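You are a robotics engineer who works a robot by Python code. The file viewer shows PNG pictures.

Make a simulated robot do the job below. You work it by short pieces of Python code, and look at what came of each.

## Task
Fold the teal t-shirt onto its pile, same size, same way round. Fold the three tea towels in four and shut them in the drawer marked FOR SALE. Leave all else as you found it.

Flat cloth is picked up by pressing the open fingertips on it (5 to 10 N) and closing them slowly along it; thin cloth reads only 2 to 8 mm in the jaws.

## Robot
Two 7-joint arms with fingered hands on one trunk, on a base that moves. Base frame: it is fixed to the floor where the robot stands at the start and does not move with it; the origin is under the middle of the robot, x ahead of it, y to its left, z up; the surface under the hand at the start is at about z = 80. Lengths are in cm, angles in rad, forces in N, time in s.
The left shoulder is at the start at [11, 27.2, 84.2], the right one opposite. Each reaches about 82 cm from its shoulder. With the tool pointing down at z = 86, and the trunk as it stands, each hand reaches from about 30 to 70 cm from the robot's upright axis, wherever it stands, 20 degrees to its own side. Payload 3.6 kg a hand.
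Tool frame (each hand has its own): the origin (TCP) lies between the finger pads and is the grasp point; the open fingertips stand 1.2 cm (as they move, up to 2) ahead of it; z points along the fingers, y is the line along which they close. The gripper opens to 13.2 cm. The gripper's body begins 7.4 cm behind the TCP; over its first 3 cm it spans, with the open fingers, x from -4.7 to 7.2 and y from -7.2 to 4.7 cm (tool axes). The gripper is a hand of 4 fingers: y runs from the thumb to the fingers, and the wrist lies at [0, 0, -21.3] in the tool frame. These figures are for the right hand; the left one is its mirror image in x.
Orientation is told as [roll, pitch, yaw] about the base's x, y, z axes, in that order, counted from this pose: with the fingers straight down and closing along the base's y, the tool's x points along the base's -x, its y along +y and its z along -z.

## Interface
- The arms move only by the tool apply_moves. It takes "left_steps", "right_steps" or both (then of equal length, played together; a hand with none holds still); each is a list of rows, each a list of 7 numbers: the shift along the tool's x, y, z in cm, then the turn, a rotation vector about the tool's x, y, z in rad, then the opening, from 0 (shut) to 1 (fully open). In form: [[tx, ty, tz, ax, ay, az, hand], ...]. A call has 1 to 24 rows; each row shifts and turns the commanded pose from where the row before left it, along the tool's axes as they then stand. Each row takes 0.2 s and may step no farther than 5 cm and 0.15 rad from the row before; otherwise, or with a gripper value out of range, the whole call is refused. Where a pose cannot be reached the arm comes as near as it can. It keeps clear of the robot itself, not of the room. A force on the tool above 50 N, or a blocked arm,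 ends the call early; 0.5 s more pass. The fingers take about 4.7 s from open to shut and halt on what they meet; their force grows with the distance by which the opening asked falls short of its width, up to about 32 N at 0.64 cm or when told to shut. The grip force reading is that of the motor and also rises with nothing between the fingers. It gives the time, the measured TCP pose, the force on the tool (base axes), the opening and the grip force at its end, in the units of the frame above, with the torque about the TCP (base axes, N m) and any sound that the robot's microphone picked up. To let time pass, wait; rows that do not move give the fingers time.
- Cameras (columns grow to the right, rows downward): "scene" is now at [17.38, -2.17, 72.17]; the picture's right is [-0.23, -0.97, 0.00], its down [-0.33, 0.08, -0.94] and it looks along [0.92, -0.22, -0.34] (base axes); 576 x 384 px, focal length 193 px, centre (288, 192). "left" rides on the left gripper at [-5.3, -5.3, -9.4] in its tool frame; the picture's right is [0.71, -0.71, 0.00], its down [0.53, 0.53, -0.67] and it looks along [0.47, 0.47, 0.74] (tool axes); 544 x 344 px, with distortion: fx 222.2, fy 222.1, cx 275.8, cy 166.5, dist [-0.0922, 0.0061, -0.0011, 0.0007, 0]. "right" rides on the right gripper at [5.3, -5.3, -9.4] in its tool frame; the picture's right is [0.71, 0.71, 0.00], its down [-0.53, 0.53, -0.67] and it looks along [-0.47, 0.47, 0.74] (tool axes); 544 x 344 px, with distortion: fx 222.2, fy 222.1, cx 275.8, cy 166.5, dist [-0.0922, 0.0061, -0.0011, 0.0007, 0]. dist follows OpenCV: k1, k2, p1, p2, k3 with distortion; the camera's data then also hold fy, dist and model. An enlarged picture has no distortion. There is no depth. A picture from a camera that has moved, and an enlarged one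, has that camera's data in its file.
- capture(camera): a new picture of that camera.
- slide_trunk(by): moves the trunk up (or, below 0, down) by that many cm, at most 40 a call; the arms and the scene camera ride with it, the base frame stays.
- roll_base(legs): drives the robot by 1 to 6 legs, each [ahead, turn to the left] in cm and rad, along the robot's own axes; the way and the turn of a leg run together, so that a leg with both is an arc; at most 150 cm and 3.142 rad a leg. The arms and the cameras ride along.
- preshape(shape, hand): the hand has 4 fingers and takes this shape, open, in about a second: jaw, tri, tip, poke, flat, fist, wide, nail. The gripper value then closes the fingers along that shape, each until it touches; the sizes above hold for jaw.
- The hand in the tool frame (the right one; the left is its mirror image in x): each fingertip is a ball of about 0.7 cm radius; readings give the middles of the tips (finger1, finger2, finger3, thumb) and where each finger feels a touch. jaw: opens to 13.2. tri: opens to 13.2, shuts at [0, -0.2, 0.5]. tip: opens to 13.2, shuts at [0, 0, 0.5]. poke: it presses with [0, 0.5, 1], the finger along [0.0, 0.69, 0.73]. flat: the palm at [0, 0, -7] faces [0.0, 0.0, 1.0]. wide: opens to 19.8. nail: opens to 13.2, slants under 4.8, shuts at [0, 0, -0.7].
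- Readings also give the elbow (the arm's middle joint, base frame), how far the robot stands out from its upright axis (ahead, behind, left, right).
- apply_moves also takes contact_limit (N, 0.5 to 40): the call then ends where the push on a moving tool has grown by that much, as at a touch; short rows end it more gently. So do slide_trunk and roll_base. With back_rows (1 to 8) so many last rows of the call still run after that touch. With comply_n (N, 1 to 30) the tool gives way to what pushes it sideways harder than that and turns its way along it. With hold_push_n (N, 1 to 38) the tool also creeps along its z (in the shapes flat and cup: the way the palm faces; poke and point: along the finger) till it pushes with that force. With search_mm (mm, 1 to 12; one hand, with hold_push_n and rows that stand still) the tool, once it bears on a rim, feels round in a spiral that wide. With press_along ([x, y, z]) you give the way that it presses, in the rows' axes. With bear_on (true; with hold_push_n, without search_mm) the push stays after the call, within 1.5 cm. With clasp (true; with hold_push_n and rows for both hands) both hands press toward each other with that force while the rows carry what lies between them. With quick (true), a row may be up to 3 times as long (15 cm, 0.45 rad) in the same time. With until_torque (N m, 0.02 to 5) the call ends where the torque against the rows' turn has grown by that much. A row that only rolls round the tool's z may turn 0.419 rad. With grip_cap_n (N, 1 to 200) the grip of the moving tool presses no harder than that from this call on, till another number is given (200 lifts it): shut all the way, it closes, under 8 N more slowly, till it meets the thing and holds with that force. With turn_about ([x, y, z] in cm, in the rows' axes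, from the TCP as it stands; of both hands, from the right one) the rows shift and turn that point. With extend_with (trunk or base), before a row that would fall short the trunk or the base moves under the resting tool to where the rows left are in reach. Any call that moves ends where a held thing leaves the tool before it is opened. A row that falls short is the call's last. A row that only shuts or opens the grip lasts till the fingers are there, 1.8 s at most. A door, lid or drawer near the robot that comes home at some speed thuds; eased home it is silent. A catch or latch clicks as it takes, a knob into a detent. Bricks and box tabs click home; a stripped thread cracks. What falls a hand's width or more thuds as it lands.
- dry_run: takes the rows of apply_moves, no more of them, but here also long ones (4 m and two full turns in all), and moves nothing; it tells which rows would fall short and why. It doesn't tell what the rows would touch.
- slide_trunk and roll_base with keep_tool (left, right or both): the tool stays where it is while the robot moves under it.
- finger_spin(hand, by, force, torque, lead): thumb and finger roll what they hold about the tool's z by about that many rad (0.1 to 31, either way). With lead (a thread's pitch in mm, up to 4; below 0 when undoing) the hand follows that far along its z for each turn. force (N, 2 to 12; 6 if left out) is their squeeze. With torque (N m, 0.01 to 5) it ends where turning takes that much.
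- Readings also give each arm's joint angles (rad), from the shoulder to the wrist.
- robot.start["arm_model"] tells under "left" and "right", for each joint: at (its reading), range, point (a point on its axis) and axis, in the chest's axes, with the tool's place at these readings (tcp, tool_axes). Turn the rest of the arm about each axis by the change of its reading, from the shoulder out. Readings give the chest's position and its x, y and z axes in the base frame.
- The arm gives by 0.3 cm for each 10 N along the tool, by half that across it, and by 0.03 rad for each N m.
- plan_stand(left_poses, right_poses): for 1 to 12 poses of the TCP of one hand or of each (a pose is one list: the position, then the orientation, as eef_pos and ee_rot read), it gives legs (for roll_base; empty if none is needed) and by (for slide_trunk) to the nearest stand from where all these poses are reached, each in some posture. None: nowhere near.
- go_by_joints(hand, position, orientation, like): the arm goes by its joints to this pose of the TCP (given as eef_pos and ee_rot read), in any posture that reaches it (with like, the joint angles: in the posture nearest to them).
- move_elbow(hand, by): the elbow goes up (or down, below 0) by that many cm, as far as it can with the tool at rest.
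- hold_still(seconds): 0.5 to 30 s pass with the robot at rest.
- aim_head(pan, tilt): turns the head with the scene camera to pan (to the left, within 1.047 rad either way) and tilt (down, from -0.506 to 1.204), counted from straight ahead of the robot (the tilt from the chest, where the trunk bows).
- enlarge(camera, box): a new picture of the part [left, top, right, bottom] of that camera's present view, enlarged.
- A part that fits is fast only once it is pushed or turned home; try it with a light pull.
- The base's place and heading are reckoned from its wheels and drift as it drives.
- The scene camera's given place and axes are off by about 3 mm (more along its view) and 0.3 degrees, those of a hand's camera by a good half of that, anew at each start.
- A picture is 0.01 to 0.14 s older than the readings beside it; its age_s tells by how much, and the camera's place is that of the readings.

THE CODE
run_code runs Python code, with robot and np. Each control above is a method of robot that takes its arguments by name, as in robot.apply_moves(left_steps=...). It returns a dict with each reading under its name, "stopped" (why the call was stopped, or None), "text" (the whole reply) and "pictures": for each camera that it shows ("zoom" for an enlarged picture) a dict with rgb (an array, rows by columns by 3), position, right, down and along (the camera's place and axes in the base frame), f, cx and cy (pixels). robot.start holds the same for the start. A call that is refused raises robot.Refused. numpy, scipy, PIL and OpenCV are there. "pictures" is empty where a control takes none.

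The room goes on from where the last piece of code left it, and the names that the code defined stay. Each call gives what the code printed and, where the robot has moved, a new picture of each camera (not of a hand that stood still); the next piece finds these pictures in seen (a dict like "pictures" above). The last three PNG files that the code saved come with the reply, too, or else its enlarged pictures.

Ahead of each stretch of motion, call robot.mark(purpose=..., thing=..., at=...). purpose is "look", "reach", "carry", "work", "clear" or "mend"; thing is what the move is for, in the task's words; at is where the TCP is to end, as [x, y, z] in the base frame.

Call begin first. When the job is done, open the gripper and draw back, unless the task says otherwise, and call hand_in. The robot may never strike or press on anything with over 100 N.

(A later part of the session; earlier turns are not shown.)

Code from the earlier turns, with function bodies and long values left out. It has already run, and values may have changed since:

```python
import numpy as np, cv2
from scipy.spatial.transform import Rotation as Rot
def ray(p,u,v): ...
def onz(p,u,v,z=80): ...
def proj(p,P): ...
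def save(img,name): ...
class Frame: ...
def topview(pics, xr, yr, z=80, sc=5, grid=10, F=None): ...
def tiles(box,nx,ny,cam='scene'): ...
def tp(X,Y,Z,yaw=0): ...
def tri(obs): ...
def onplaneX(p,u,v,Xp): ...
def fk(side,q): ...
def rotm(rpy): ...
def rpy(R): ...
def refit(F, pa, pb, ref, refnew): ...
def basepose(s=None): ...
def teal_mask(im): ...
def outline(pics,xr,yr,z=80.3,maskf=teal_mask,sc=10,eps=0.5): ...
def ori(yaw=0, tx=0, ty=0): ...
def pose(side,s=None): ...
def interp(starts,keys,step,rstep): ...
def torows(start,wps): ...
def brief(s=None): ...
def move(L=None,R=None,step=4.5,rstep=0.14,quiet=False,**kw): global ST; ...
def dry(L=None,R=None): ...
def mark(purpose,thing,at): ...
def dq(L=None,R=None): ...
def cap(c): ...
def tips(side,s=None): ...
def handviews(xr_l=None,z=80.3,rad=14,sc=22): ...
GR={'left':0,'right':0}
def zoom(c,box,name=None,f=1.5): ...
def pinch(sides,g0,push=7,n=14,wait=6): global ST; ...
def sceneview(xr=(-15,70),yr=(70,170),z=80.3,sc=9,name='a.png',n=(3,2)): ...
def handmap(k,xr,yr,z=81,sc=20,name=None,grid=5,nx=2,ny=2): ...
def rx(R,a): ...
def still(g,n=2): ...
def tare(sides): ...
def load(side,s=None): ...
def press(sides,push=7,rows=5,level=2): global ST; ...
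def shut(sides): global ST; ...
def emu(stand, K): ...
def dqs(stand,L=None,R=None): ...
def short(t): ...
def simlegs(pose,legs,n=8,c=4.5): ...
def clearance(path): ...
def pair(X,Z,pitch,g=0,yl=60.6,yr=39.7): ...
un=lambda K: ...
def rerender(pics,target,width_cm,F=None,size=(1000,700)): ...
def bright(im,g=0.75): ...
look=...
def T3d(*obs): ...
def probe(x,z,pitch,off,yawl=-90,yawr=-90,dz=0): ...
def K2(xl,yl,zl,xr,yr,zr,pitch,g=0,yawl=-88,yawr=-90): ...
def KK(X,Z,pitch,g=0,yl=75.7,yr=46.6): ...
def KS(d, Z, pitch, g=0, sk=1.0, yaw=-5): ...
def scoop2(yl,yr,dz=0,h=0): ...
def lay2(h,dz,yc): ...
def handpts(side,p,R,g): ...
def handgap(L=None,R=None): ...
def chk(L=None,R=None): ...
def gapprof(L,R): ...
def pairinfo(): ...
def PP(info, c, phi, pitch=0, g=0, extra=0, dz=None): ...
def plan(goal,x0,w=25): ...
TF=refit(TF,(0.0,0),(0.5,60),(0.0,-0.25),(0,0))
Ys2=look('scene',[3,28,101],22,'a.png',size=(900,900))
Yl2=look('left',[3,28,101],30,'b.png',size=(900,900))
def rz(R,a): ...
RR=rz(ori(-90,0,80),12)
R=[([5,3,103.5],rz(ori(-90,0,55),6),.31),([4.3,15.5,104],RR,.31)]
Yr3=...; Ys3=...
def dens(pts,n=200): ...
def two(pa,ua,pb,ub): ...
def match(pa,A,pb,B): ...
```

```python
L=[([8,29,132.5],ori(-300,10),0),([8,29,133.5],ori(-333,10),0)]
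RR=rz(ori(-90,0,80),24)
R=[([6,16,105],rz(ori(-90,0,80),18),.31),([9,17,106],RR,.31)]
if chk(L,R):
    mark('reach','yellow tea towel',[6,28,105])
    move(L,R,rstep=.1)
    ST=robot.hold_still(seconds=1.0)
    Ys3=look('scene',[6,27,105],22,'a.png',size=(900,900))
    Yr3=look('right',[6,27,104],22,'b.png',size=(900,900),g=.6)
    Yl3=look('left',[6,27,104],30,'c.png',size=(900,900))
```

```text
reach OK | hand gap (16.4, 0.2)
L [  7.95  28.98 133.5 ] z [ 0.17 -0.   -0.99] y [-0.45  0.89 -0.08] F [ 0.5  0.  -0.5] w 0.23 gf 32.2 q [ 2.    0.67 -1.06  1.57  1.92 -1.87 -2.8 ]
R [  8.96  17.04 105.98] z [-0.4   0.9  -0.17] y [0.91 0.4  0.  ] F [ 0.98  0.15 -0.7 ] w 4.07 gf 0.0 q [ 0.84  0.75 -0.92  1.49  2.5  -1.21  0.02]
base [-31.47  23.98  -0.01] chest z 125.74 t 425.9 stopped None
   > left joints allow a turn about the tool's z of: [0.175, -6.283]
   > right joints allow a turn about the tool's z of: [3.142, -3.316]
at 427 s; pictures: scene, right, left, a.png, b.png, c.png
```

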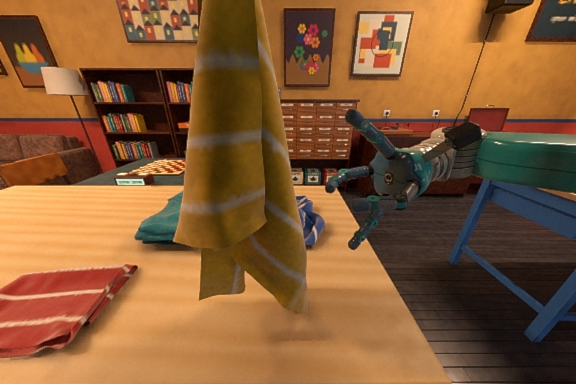

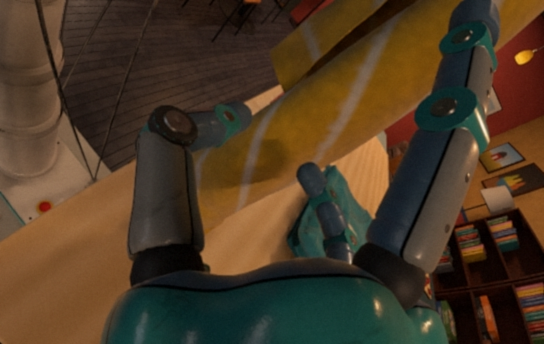

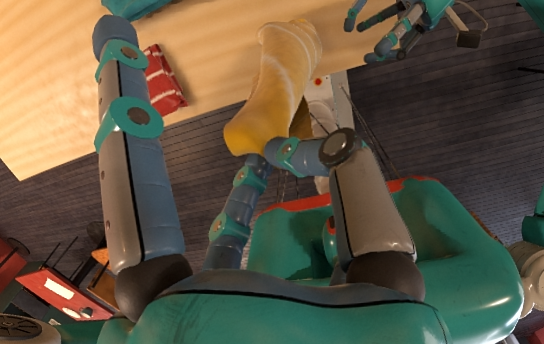

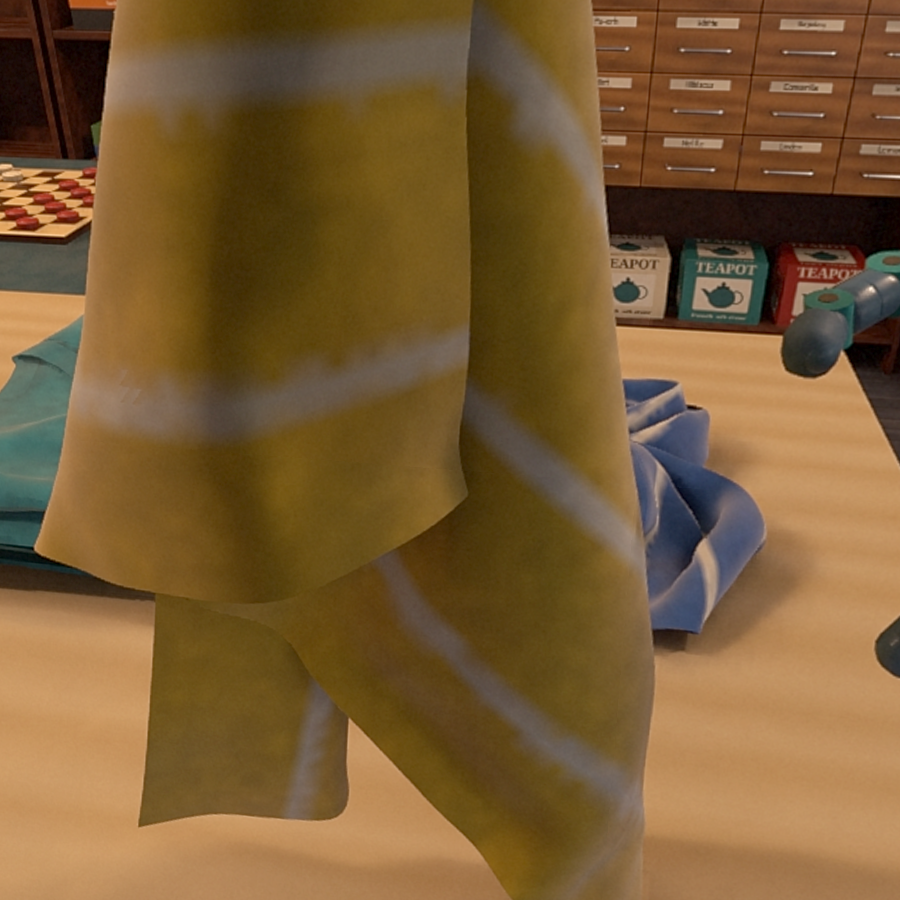

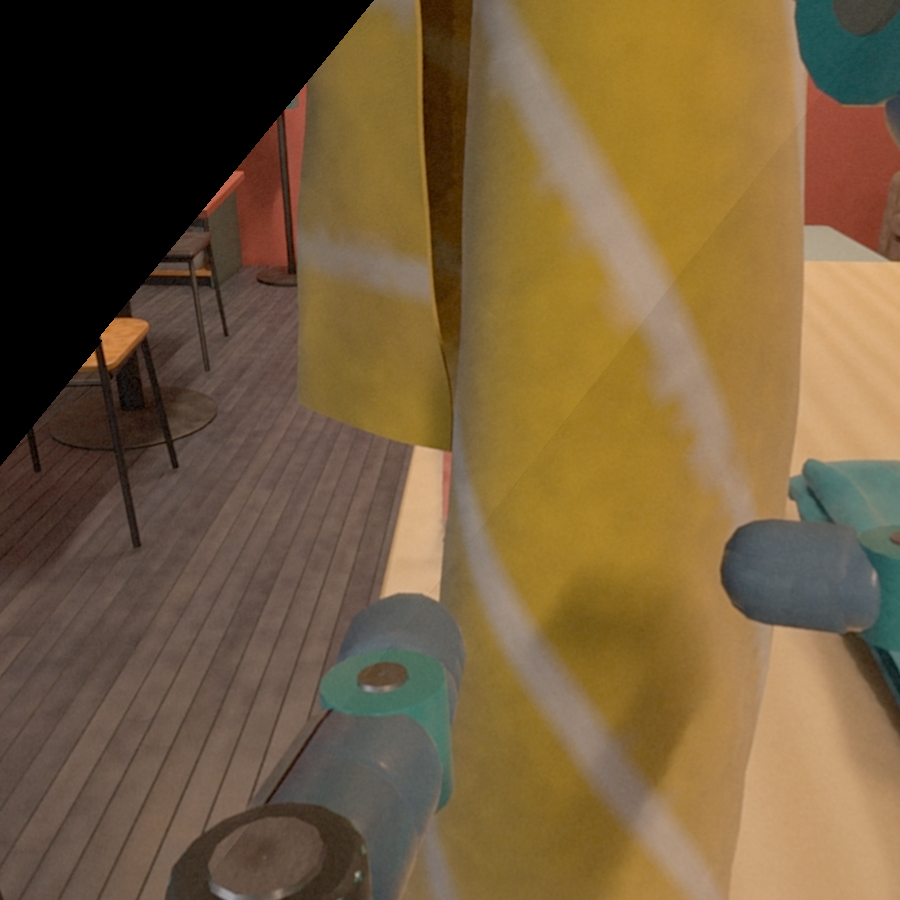

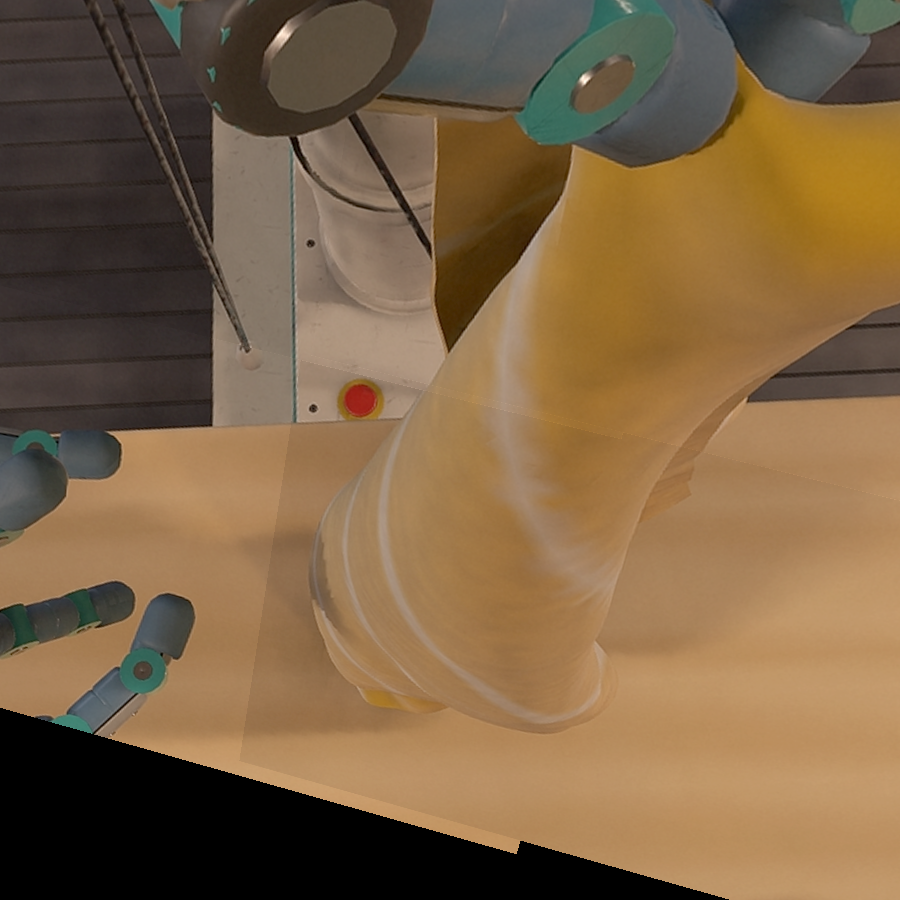

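```python
print('corner',T3d((Ys3,467,495),(Yr3,452,451)))
print('stripe5',T3d((Ys3,468,345),(Yr3,433,281)))
print('bulge',T3d((Ys3,245,603),(Yr3,300,403)))
match(Yr3,[(300,403),(350,424),(400,441),(452,451)],Ys3,[(160,594),(245,603),(320,585),(400,546),(450,510),(467,495)])
# rear part: near silhouette seen from the right camera, right silhouette seen from the scene camera
o=TF.t(Yr3['position'])
for uv in [(458,400),(800,400)]:
    for Y in (24,26,28,30):
        oo,d=ray(Yr3,*uv); d=d@TF.R; print(uv,np.round(o+d*(Y-o[1])/d[1],1),end=' ')
    print()
print([np.round(onplaneX(Ys3,635,480,X),1) for X in (6,8,10)])
```

```text
[  5.98  26.63 103.96] [0.19 0.19]
corner [  5.98  26.63 103.96]
[  5.6   26.56 108.13] [0.14 0.14]
stripe5 [  5.6   26.56 108.13]
[  1.36  30.81 103.59] [0.07 0.07]
bulge [  1.36  30.81 103.59]
(300, 403) [  1.3  31.1 103.5] err 0.00 [230. 601.] range [  1.2  31.6 103.4] [  2.5  26.3 105.4]
(350, 424) [  3.6  26.8 104.7] err 0.00 [444. 515.] range [  2.5  32.6 102.3] [  3.7  26.2 105. ]
(400, 441) [  4.8  26.5 104.4] err 0.00 [466. 496.] range [  3.9  34.  101.1] [  4.9  26.4 104.5]
(452, 451) [  5.5  35.1 100.4] err 0.29 [160. 594.] range [  5.5  35.1 100.4] [  6.1  26.7 104.1]
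(458, 400) [  6.4  24.  106.5] (458, 400) [  6.2  26.  105.7] (458, 400) [  6.1  28.  104.9] (458, 400) [  6.   30.  104.2] 
(800, 400) [ 13.1  24.  106.6] (800, 400) [ 13.8  26.  105.9] (800, 400) [ 14.5  28.  105.1] (800, 400) [ 15.2  30.  104.4] 
[array([  6. ,  22.5, 104.5]), array([  8. ,  22.3, 103.3]), array([ 10. ,  22.2, 102.1])]
at 427 s; pictures: none, as the robot has not moved
```

```python
RR=rz(ori(-90,0,88),0)
R=[([5.5,18.5,109.5],rz(ori(-90,0,85),8),.31),([4.4,22,111],RR,.31),([4.4,25.2,111],RR,.31)]
if chk(None,R):
    mark('reach','yellow tea towel',[4.4,28,106])
    move(None,R,step=2.5,rstep=.12)
    Ys3=look('scene',[6,27,108],22,'a.png',size=(900,900))
    Yr3=look('right',[6,27,108],18,'b.png',size=(900,900),g=.6)
```

```text
reach OK | hand gap (11.0, 0.9)
L [  7.96  28.94 133.55] z [ 0.17 -0.   -0.99] y [-0.45  0.89 -0.08] F [ 0.4  0.2 -0.2] w 0.23 gf 32.3 q [ 2.    0.67 -1.06  1.57  1.92 -1.87 -2.8 ]
R [  4.41  25.22 110.95] z [-0.01  1.   -0.04] y [1.   0.01 0.  ] F [ 1.1   0.31 -0.9 ] w 4.07 gf 0.1 q [ 0.75  0.81 -1.01  2.05  2.32 -0.36  0.31]
base [-31.47  23.97  -0.01] chest z 125.81 t 428.8 stopped None
   > right joints allow a turn about the tool's z of: [3.142, -3.665]
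at 431 s; pictures: scene, right, a.png, b.png
```

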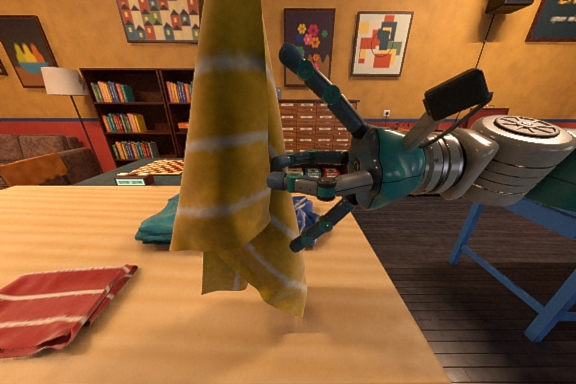

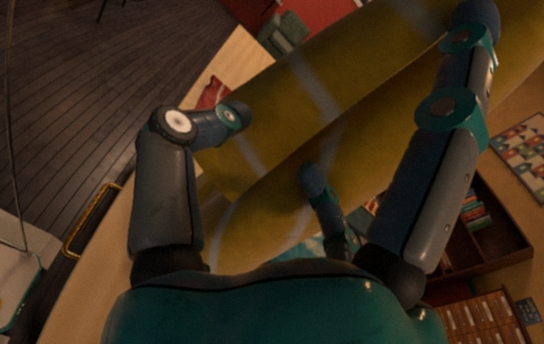

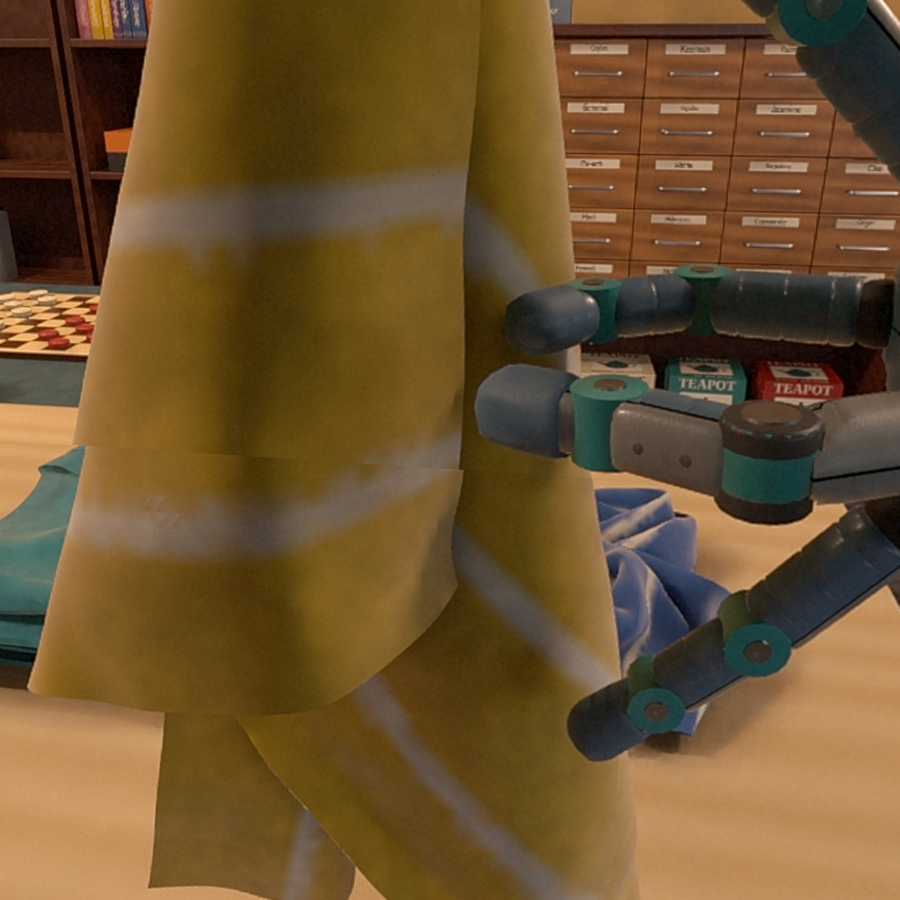

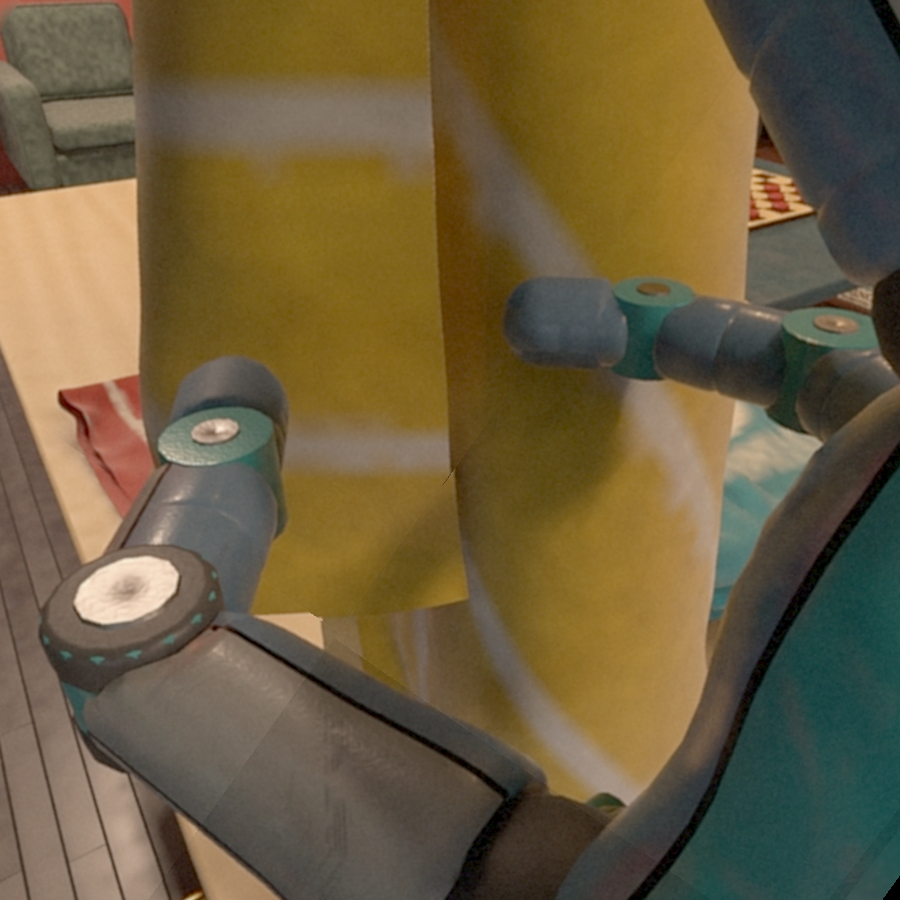

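```python
T3d((Ys3,465,200),(Yr3,433,125)); T3d((Ys3,460,455),(Yr3,449,452)); T3d((Ys3,455,575),(Yr3,468,598))
print('tip by cams'); T3d((Ys3,537,322),(Yr3,550,322)); print(np.round(tips('right'),1))
Yl3=look('left',[6,27,108],24,'c.png',size=(900,900))
```

```text
[  5.45  26.61 114.14] [0.09 0.09]
[  5.83  26.77 108.04] [0.09 0.09]
[  6.37  26.83 104.1 ] [0.16 0.16]
tip by cams
[  6.71  25.07 111.21] [0.11 0.11]
[[  4.4  24.8 120.6]
 [  7.   25.7 111. ]
 [  4.4  23.8 101.4]
 [  1.7  25.7 110.9]]
at 431 s; pictures: c.png
```

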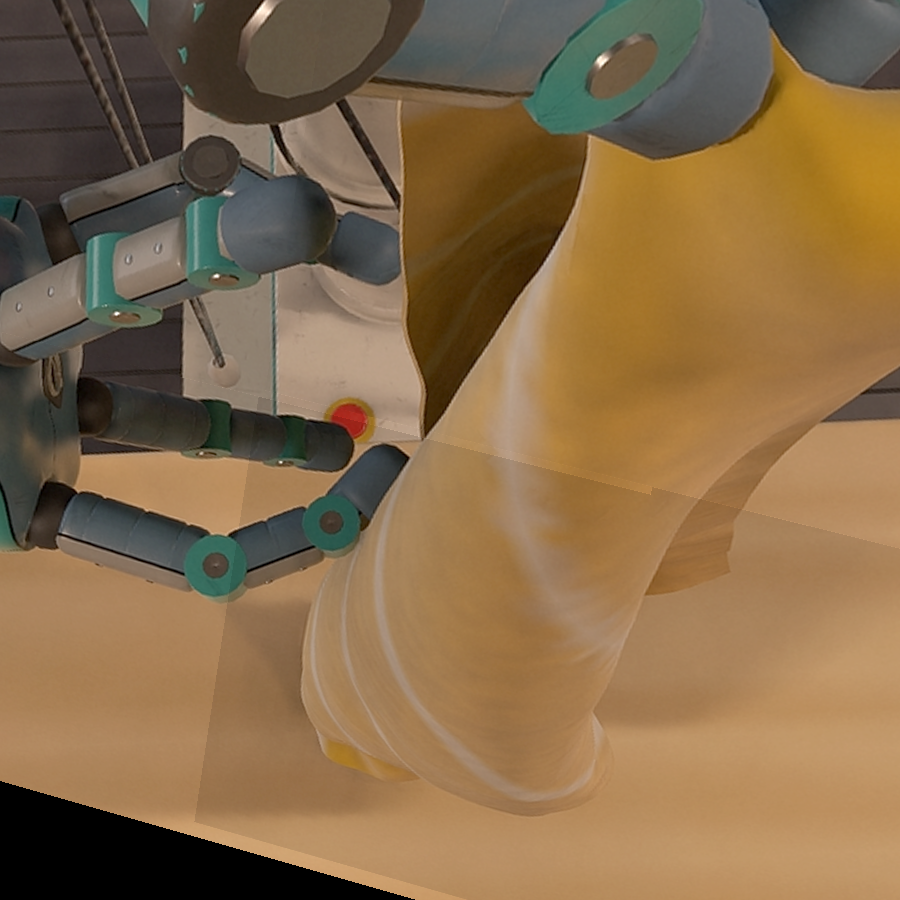

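```python
R=[([4.45,26.9,111],RR,.31),([3.9,28.2,110.6],RR,.31)]
move(None,R,step=1.2)
Ys3=look('scene',[6,27,108],22,'a.png',size=(900,900))
Yr3=look('right',[6,27,108],18,'b.png',size=(900,900),g=.6)
Yl3=look('left',[6,27,108],24,'c.png',size=(900,900))
```

```text
L [  7.99  28.98 133.55] z [ 0.17 -0.   -0.99] y [-0.45  0.89 -0.08] F [ 0.18  0.24 -0.6 ] w 0.23 gf 31.7 q [ 2.    0.67 -1.06  1.57  1.92 -1.87 -2.8 ]
R [  3.87  28.17 110.59] z [ 0.    1.   -0.03] y [ 1. -0. -0.] F [ 1.22 -0.03 -0.4 ] w 4.07 gf 0.0 q [ 0.8   0.74 -1.08  2.03  2.27 -0.27  0.35]
base [-31.47  23.98  -0.01] chest z 125.81 t 432.0 stopped None
   > right joints allow a turn about the tool's z of: [3.142, -3.665]
at 434 s; pictures: scene, right, a.png, b.png, c.png
```

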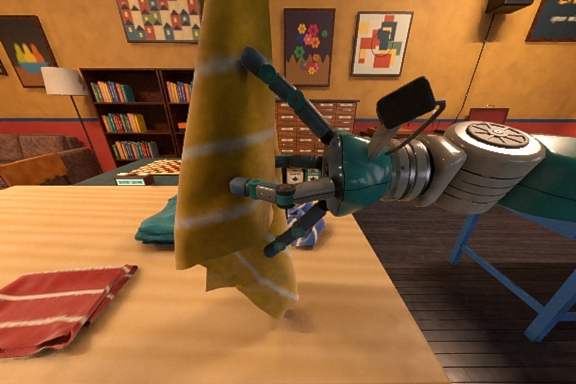

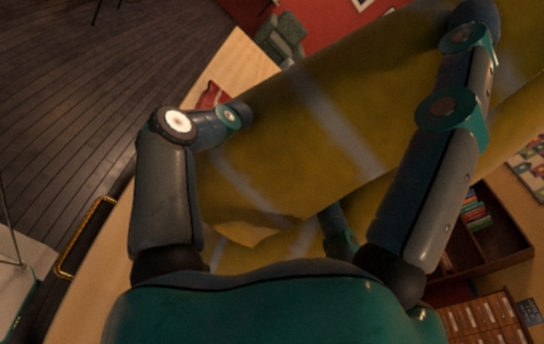

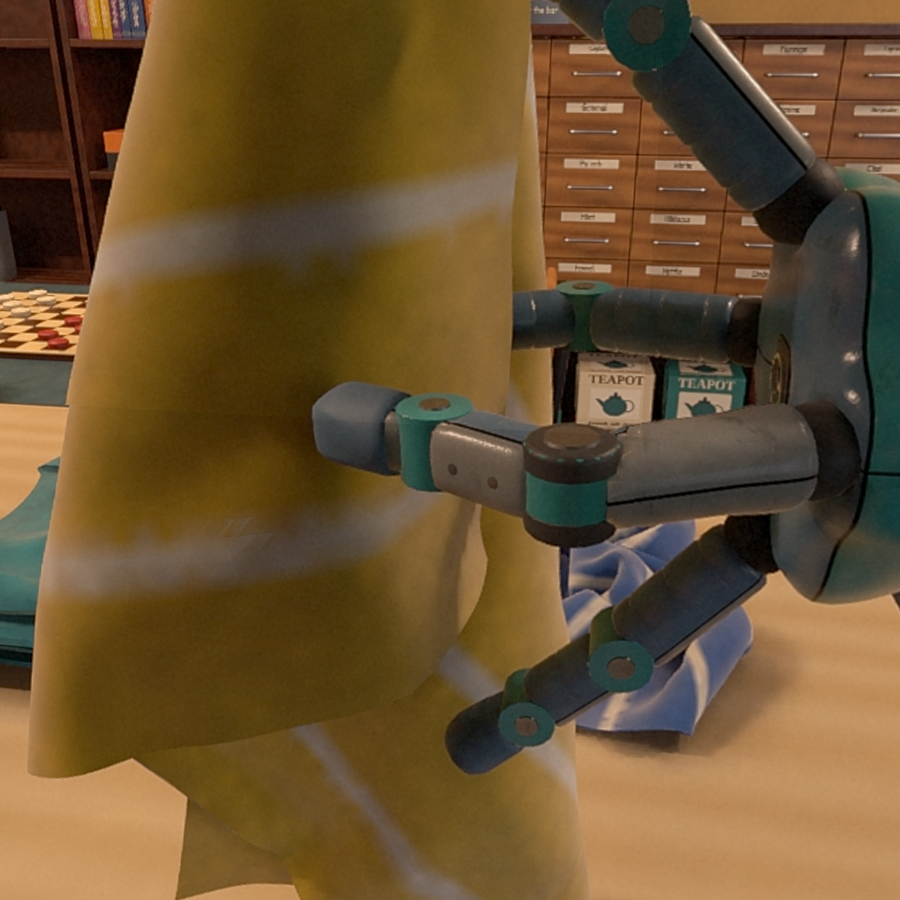

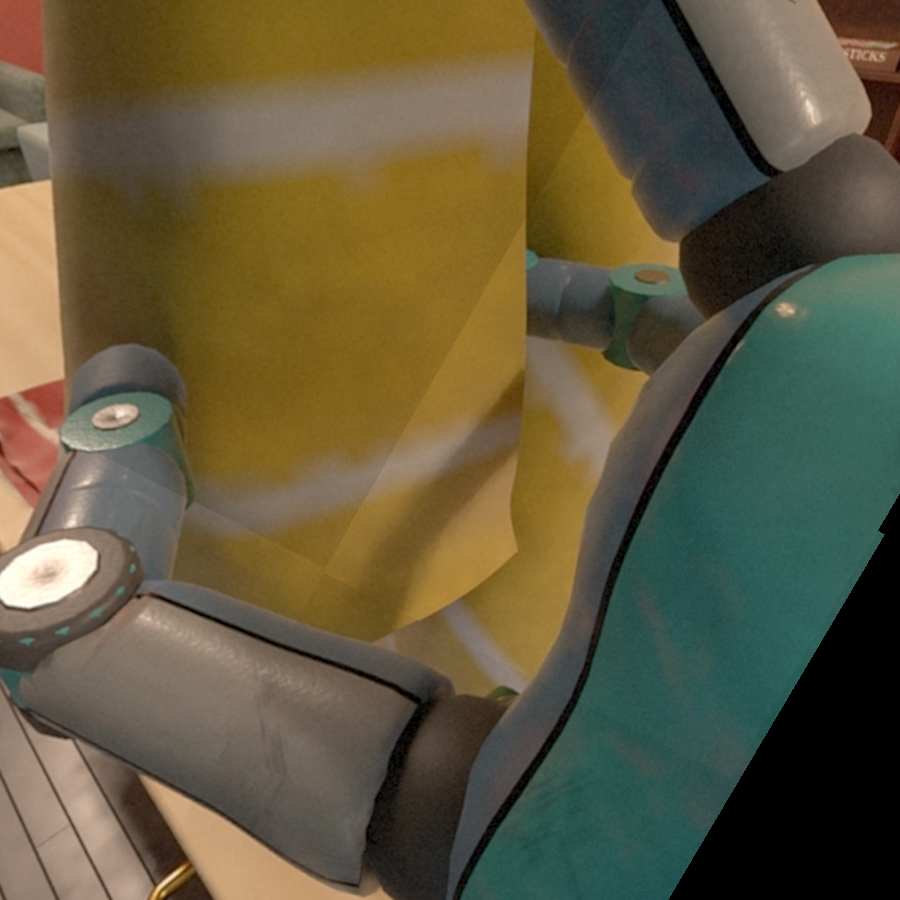

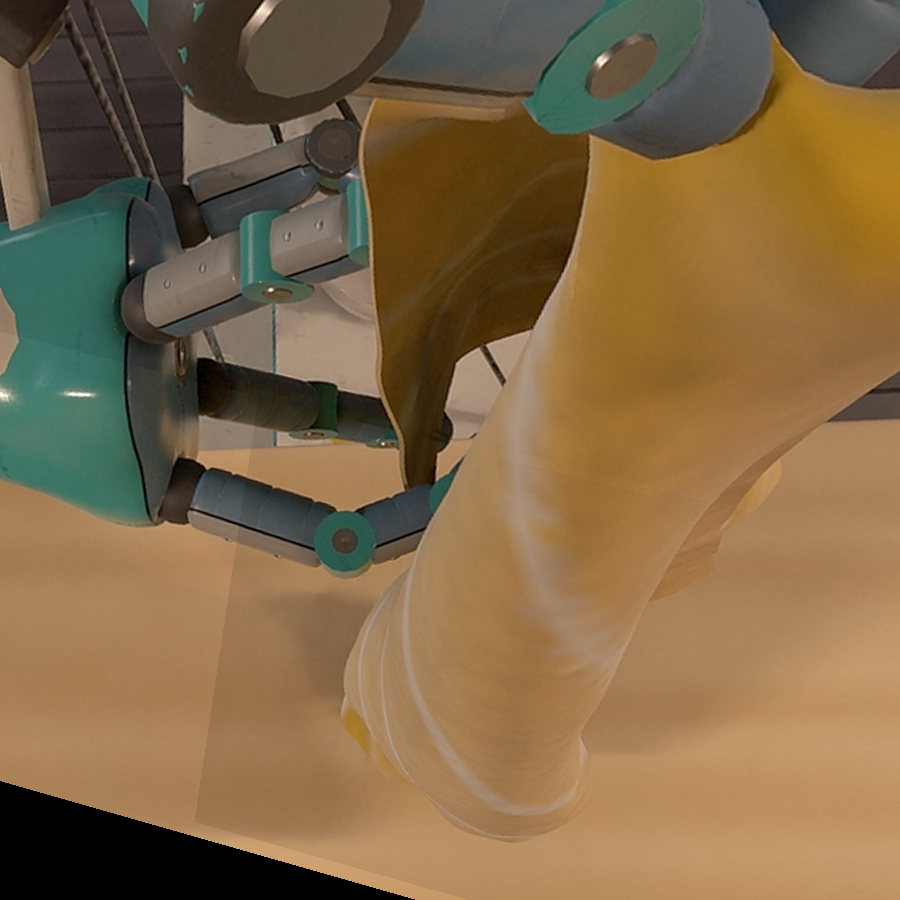

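```python
T3d((Ys3,513,187),(Yr3,528,110)); T3d((Ys3,487,565),(Yr3,516,550)); 
match(Yr3,[(516,550),(470,588),(420,618),(375,640)],Ys3,[(30,775),(150,757),(300,725),(410,695),(450,655),(480,600),(487,565),(482,520)])
match(Yr3,[(521,428),(440,447),(360,487),(280,510),(200,515)],Ys3,[(50,575),(200,565),(330,545),(420,505),(470,470),(505,440)])
```

```text
[  6.16  25.65 114.29] [0.06 0.06]
[  7.72  26.38 104.06] [0.27 0.27]
(516, 550) [27.1 41.9 79.6] err 0.02 [254. 735.] range [28.3 42.9 78. ] [  7.3  26.1 104.9]
(470, 588) [  5.7  26.  105. ] err 0.00 [487. 567.] range [14.2 34.2 91.7] [  5.5  25.9 105.2]
(420, 618) [  4.2  26.  105.3] err 0.00 [483. 587.] range [ 8.4 31.  97.2] [  4.   25.7 105.7]
(375, 640) [  3.   25.9 105.7] err 0.00 [480. 599.] range [ 5.6 29.7 99.8] [  2.8  25.6 106.1]
(521, 428) [22.1 38.3 95. ] err 0.00 [264. 555.] range [23.3 39.3 93.9] [20.9 37.3 96. ]
(440, 447) [ 12.4  34.2 100.9] err 0.01 [272. 554.] range [13.3 35.2 99.9] [ 11.7  33.4 101.7]
(360, 487) [  5.9  30.2 105.1] err 0.00 [327. 545.] range [  6.3  30.8 104.5] [  2.8  25.5 109.8]
(280, 510) [  3.   28.7 107.1] err 0.00 [352. 535.] range [  3.4  29.6 106.3] [  1.4  25.3 110.3]
(200, 515) [  1.6  29.2 107.5] err 0.00 [313. 548.] range [  1.8  29.8 107. ] [  0.4  25.3 110.9]
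at 434 s; pictures: none, as the robot has not moved
```

```python
RR2=rz(ori(-90,0,88),10)
R=[([4.5,27.9,108.3],rz(ori(-90,0,88),5),.31),([5.0,27.4,106.3],RR2,.31)]
move(None,R,step=1.5)
Yr3=look('right',[6,27,105],16,'b.png',size=(900,900),g=.6)
Ys3=look('scene',[6,27,106],20,'a.png',size=(900,900))
```

```text
L [  7.97  28.96 133.56] z [ 0.17 -0.   -0.99] y [-0.45  0.89 -0.08] F [ 0.02  0.36 -0.4 ] w 0.23 gf 32.5 q [ 2.    0.67 -1.06  1.57  1.92 -1.87 -2.8 ]
R [  5.    27.37 106.32] z [-0.17  0.99 -0.04] y [ 0.99  0.17 -0.  ] F [ 0.6   0.31 -0.5 ] w 4.07 gf 0.1 q [ 0.7   0.62 -0.96  1.78  2.36 -0.67  0.14]
base [-31.47  23.98  -0.01] chest z 125.81 t 434.9 stopped None
   > right joints allow a turn about the tool's z of: [3.142, -3.491]
at 435 s; pictures: scene, right, b.png, a.png
```

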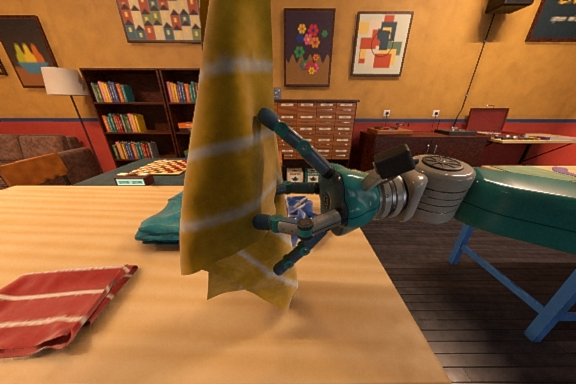

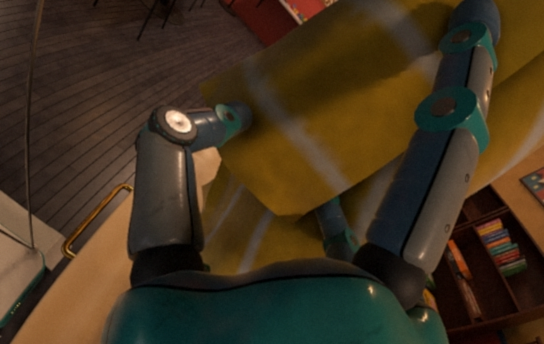

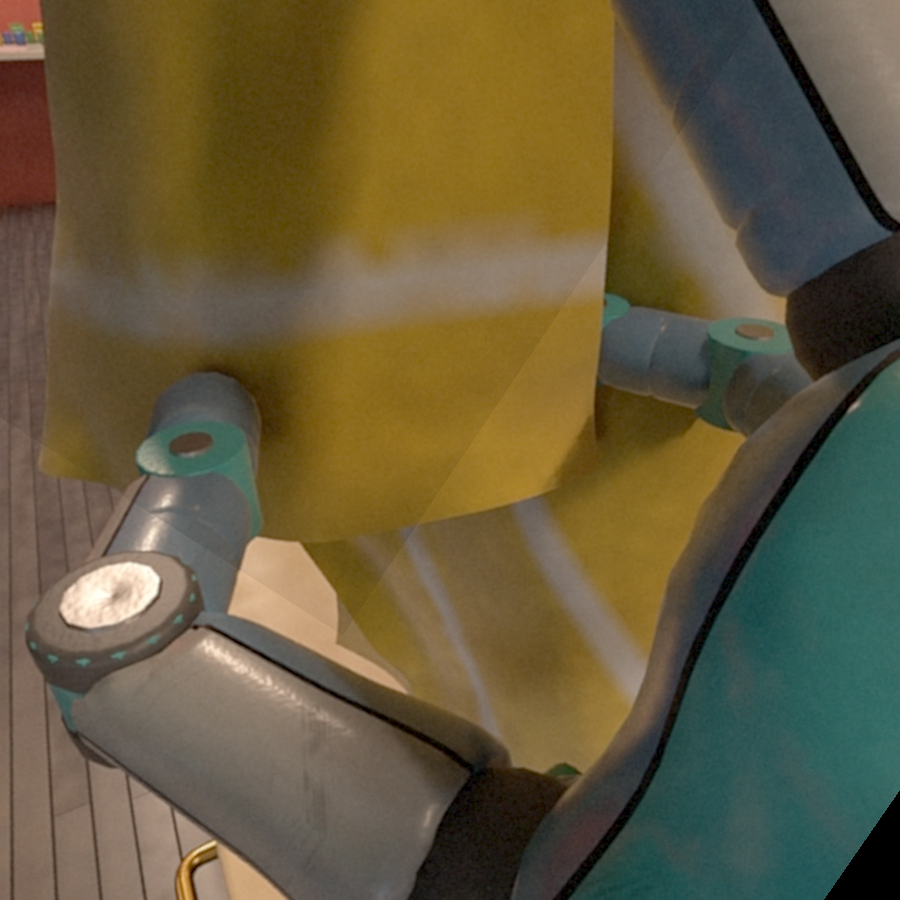

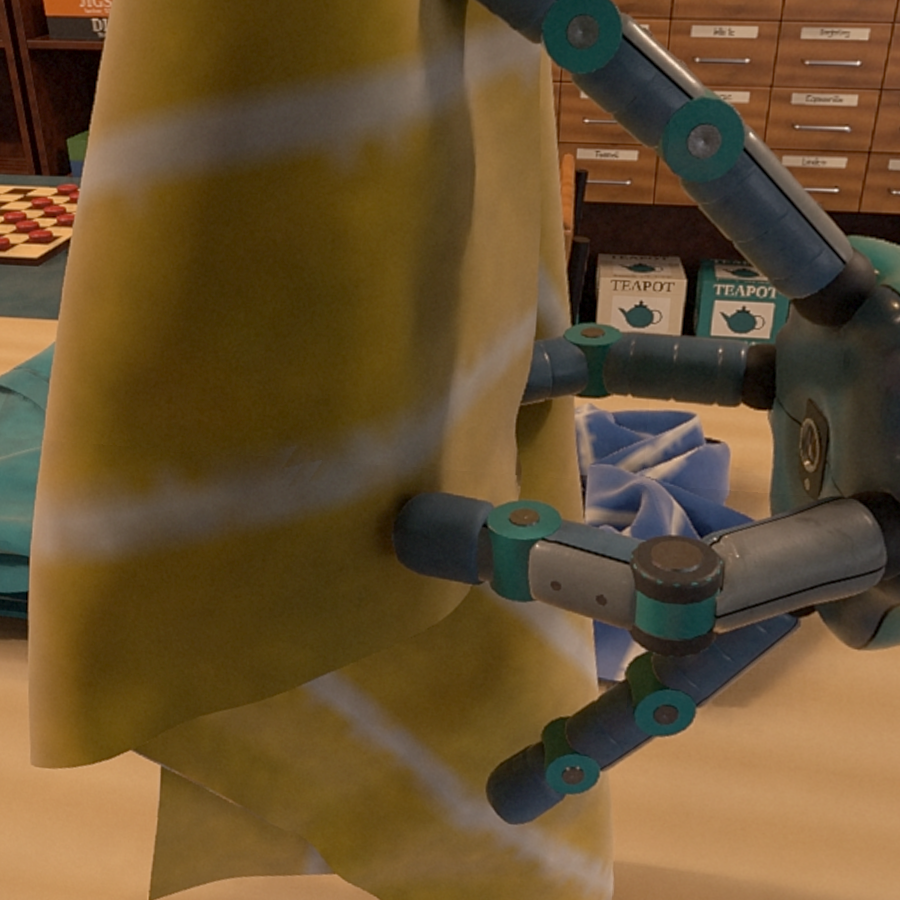

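```python
ST=robot.apply_moves(right_steps=still(.07,2)); GR['right']=.07; brief()
Yr3=look('right',[5,27,106],12,'b.png',size=(900,900),g=.6)
Ys3=look('scene',[5,27,106],16,'a.png',size=(900,900))
```

```text
L [  7.99  28.96 133.55] z [ 0.17 -0.   -0.99] y [-0.45  0.89 -0.08] F [ 0.14  0.02 -0.5 ] w 0.23 gf 32.0 q [ 2.    0.67 -1.06  1.57  1.92 -1.87 -2.8 ]
R [  5.    27.38 106.32] z [-0.17  0.99 -0.04] y [ 0.99  0.17 -0.  ] F [ 0.77  0.55 -0.5 ] w 0.99 gf 9.2 q [ 0.7   0.62 -0.96  1.78  2.36 -0.67  0.14]
base [-31.47  23.98  -0.01] chest z 125.81 t 436.6 stopped None
   > right joints allow a turn about the tool's z of: [3.142, -3.491]
at 438 s; pictures: scene, right, b.png, a.png
```

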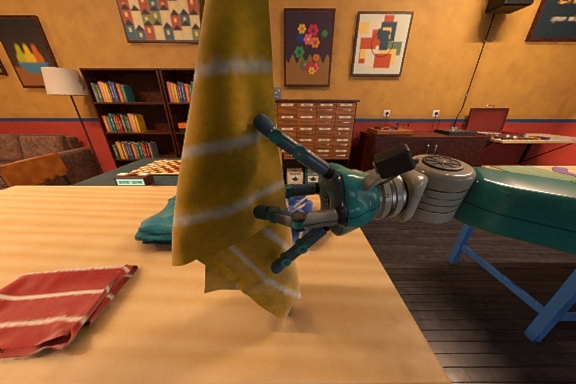

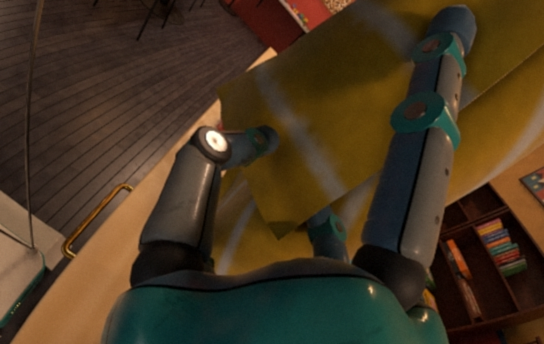

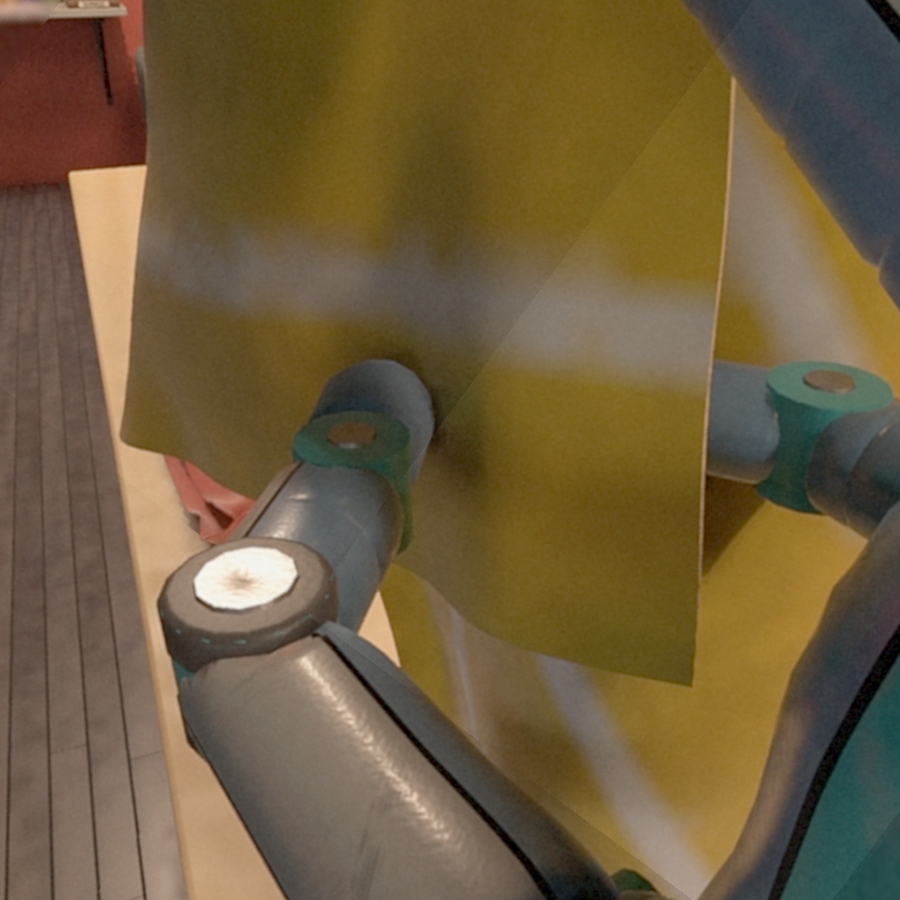

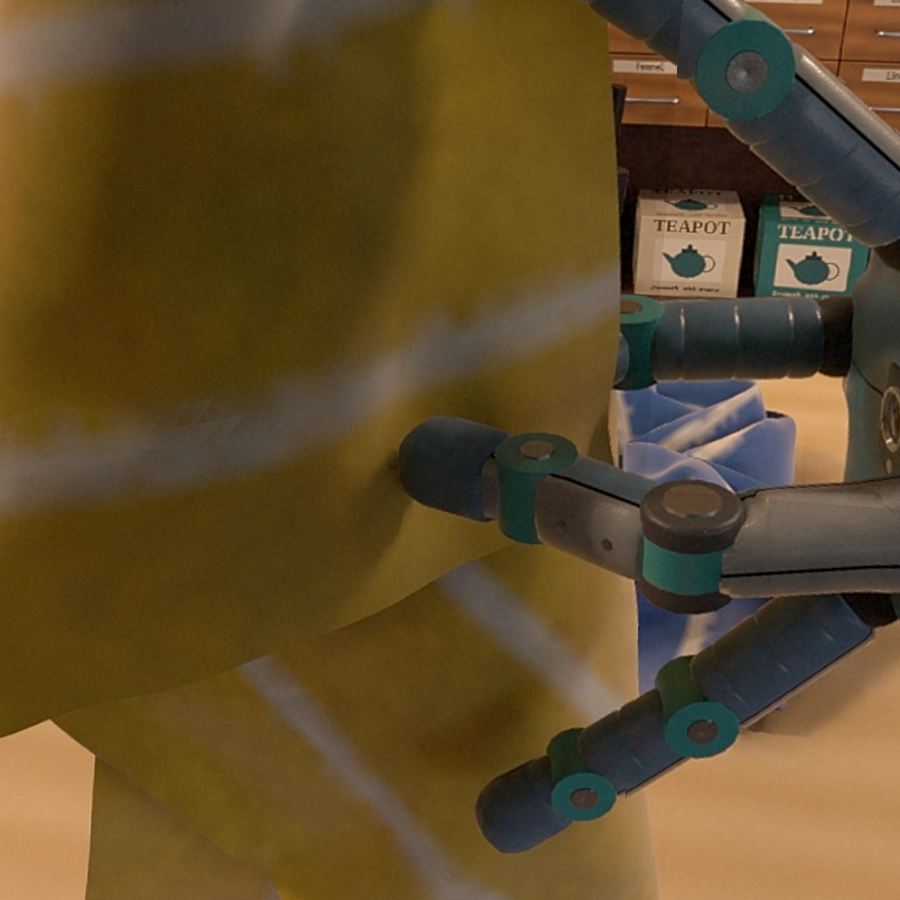

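```python
T3d((Ys3,620,288),(Yr3,712,345))
move(None,[([6.0,25.4,105.9],RR2,.07)],step=1.2)
Yr3=look('right',[6,25.4,106],12,'b.png',size=(900,900),g=.6)
Ys3=look('scene',[6,25.4,106],16,'a.png',size=(900,900))
```

```text
[  6.75  24.21 108.46] [0.09 0.09]
L [  7.99  28.96 133.56] z [ 0.17 -0.   -0.99] y [-0.45  0.89 -0.08] F [ 0.12  0.16 -0.5 ] w 0.23 gf 31.5 q [ 2.    0.67 -1.06  1.57  1.92 -1.87 -2.8 ]
R [  6.    25.53 106.01] z [-0.17  0.98 -0.04] y [0.98 0.17 0.  ] F [ 1.22  0.47 -0.5 ] w 0.68 gf 0.3 q [ 0.68  0.64 -0.92  1.74  2.38 -0.74  0.11]
base [-31.47  23.98  -0.01] chest z 125.81 t 440.4 stopped None
   > right joints allow a turn about the tool's z of: [3.142, -3.316]
at 442 s; pictures: scene, right, b.png, a.png
```

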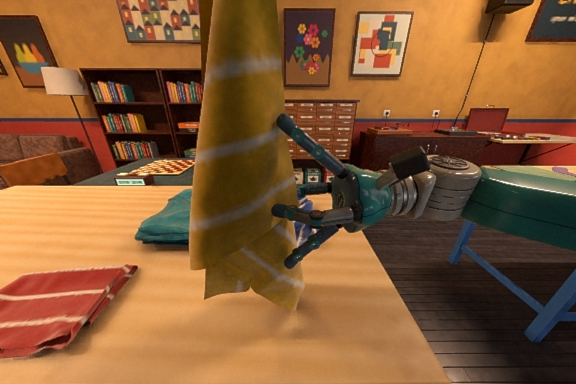

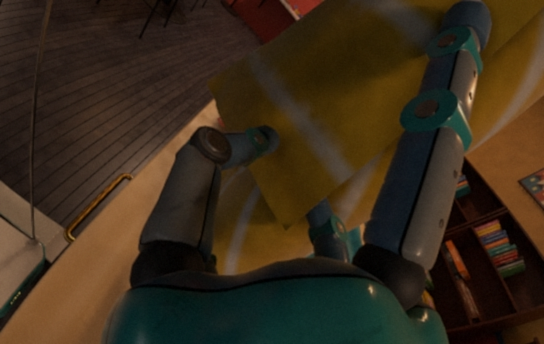

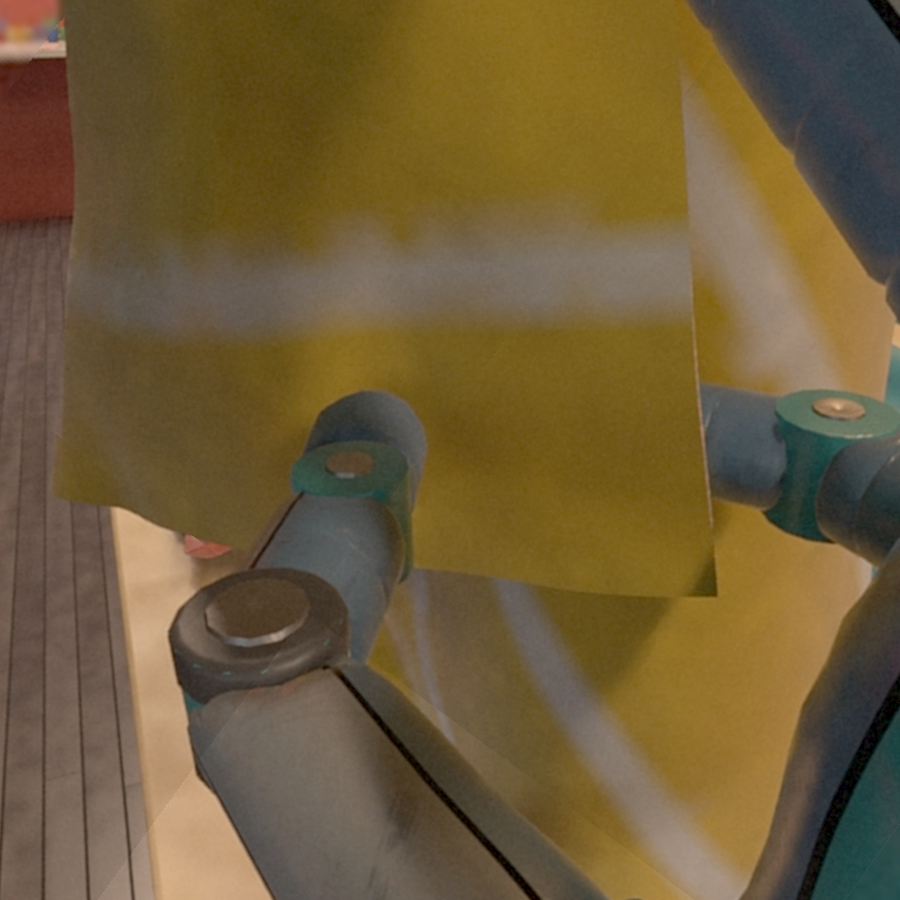

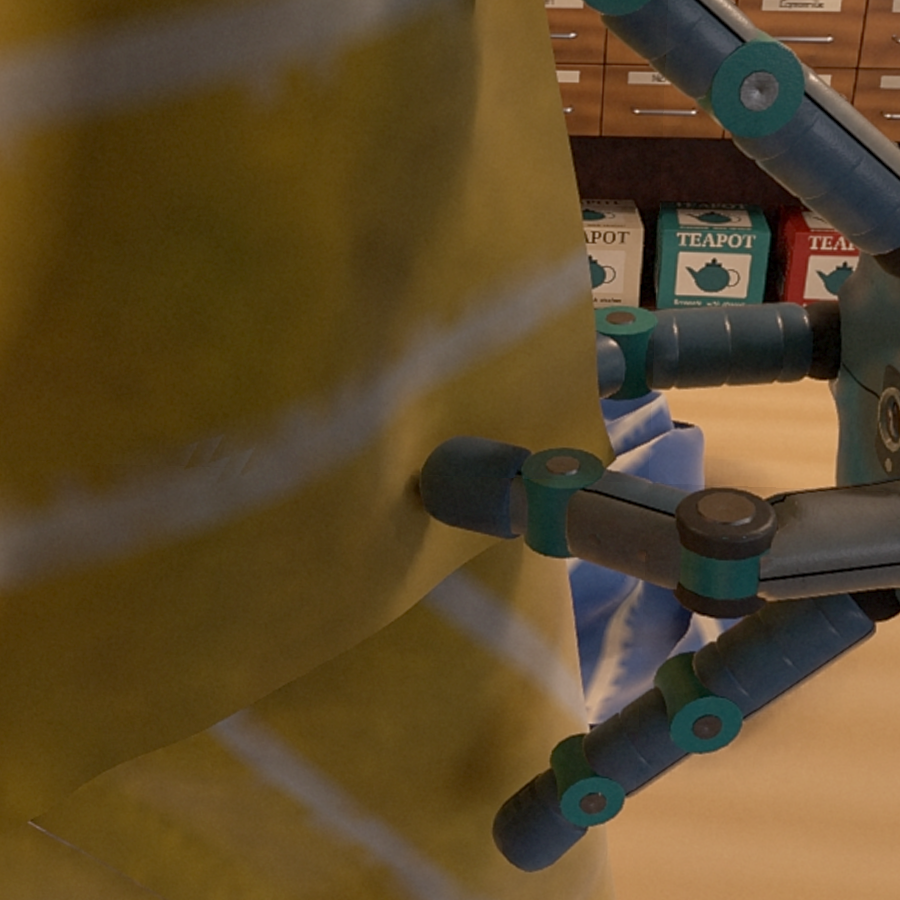

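```python
ST=robot.apply_moves(right_steps=still(0,2)); GR['right']=0; brief()
pl_,pr_=pose('left')[0],pose('right')[0]; print(np.linalg.norm(pl_-pr_))
# swing: the pinches keep about 26.5 apart, the line between them turns from upright to level
KL=[];KR=[]
for t,c in zip((.2,.4,.6,.8,1.),([6.5,28.5,121.5],[5.5,30,124],[4,31.5,126.5],[2,33,129],[0,34,130])):
    a=np.radians(8+82*t); u=np.array([0.04*(1-t),np.sin(a),np.cos(a)])*13.3
    KL.append((np.array(c)+u,ori(-333+63*t,10*(1-t)),0)); KR.append((np.array(c)-u,rz(ori(-90,0,88*(1-t)),10*(1-t)),0))
chk(KL,KR)
for k in KL+KR: print(np.round(k[0],1))
```

```text
L [  7.99  28.96 133.55] z [ 0.17 -0.   -0.99] y [-0.45  0.89 -0.08] F [ 0.2  0.1 -0.2] w 0.23 gf 31.9 q [ 2.    0.67 -1.06  1.57  1.92 -1.87 -2.8 ]
R [  5.99  25.52 105.99] z [-0.18  0.98 -0.04] y [0.98 0.18 0.  ] F [ 1.24  0.33 -0.6 ] w 0.61 gf 31.8 q [ 0.68  0.64 -0.92  1.74  2.38 -0.74  0.11]
base [-31.47  23.98  -0.01] chest z 125.81 t 442.6 stopped None
   > right joints allow a turn about the tool's z of: [3.142, -3.316]
27.844945681397924
reach OK | hand gap (8.1, 0.9)
[  6.9  34.  133.6]
[  5.8  38.7 134.1]
[  4.2  42.7 133.7]
[  2.1  45.8 132.8]
[  0.   47.3 130. ]
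[  6.1  23.  109.4]
[  5.2  21.3 113.9]
[  3.8  20.3 119.3]
[  1.9  20.2 125.2]
[  0.   20.7 130. ]
at 443 s; pictures: scene
```

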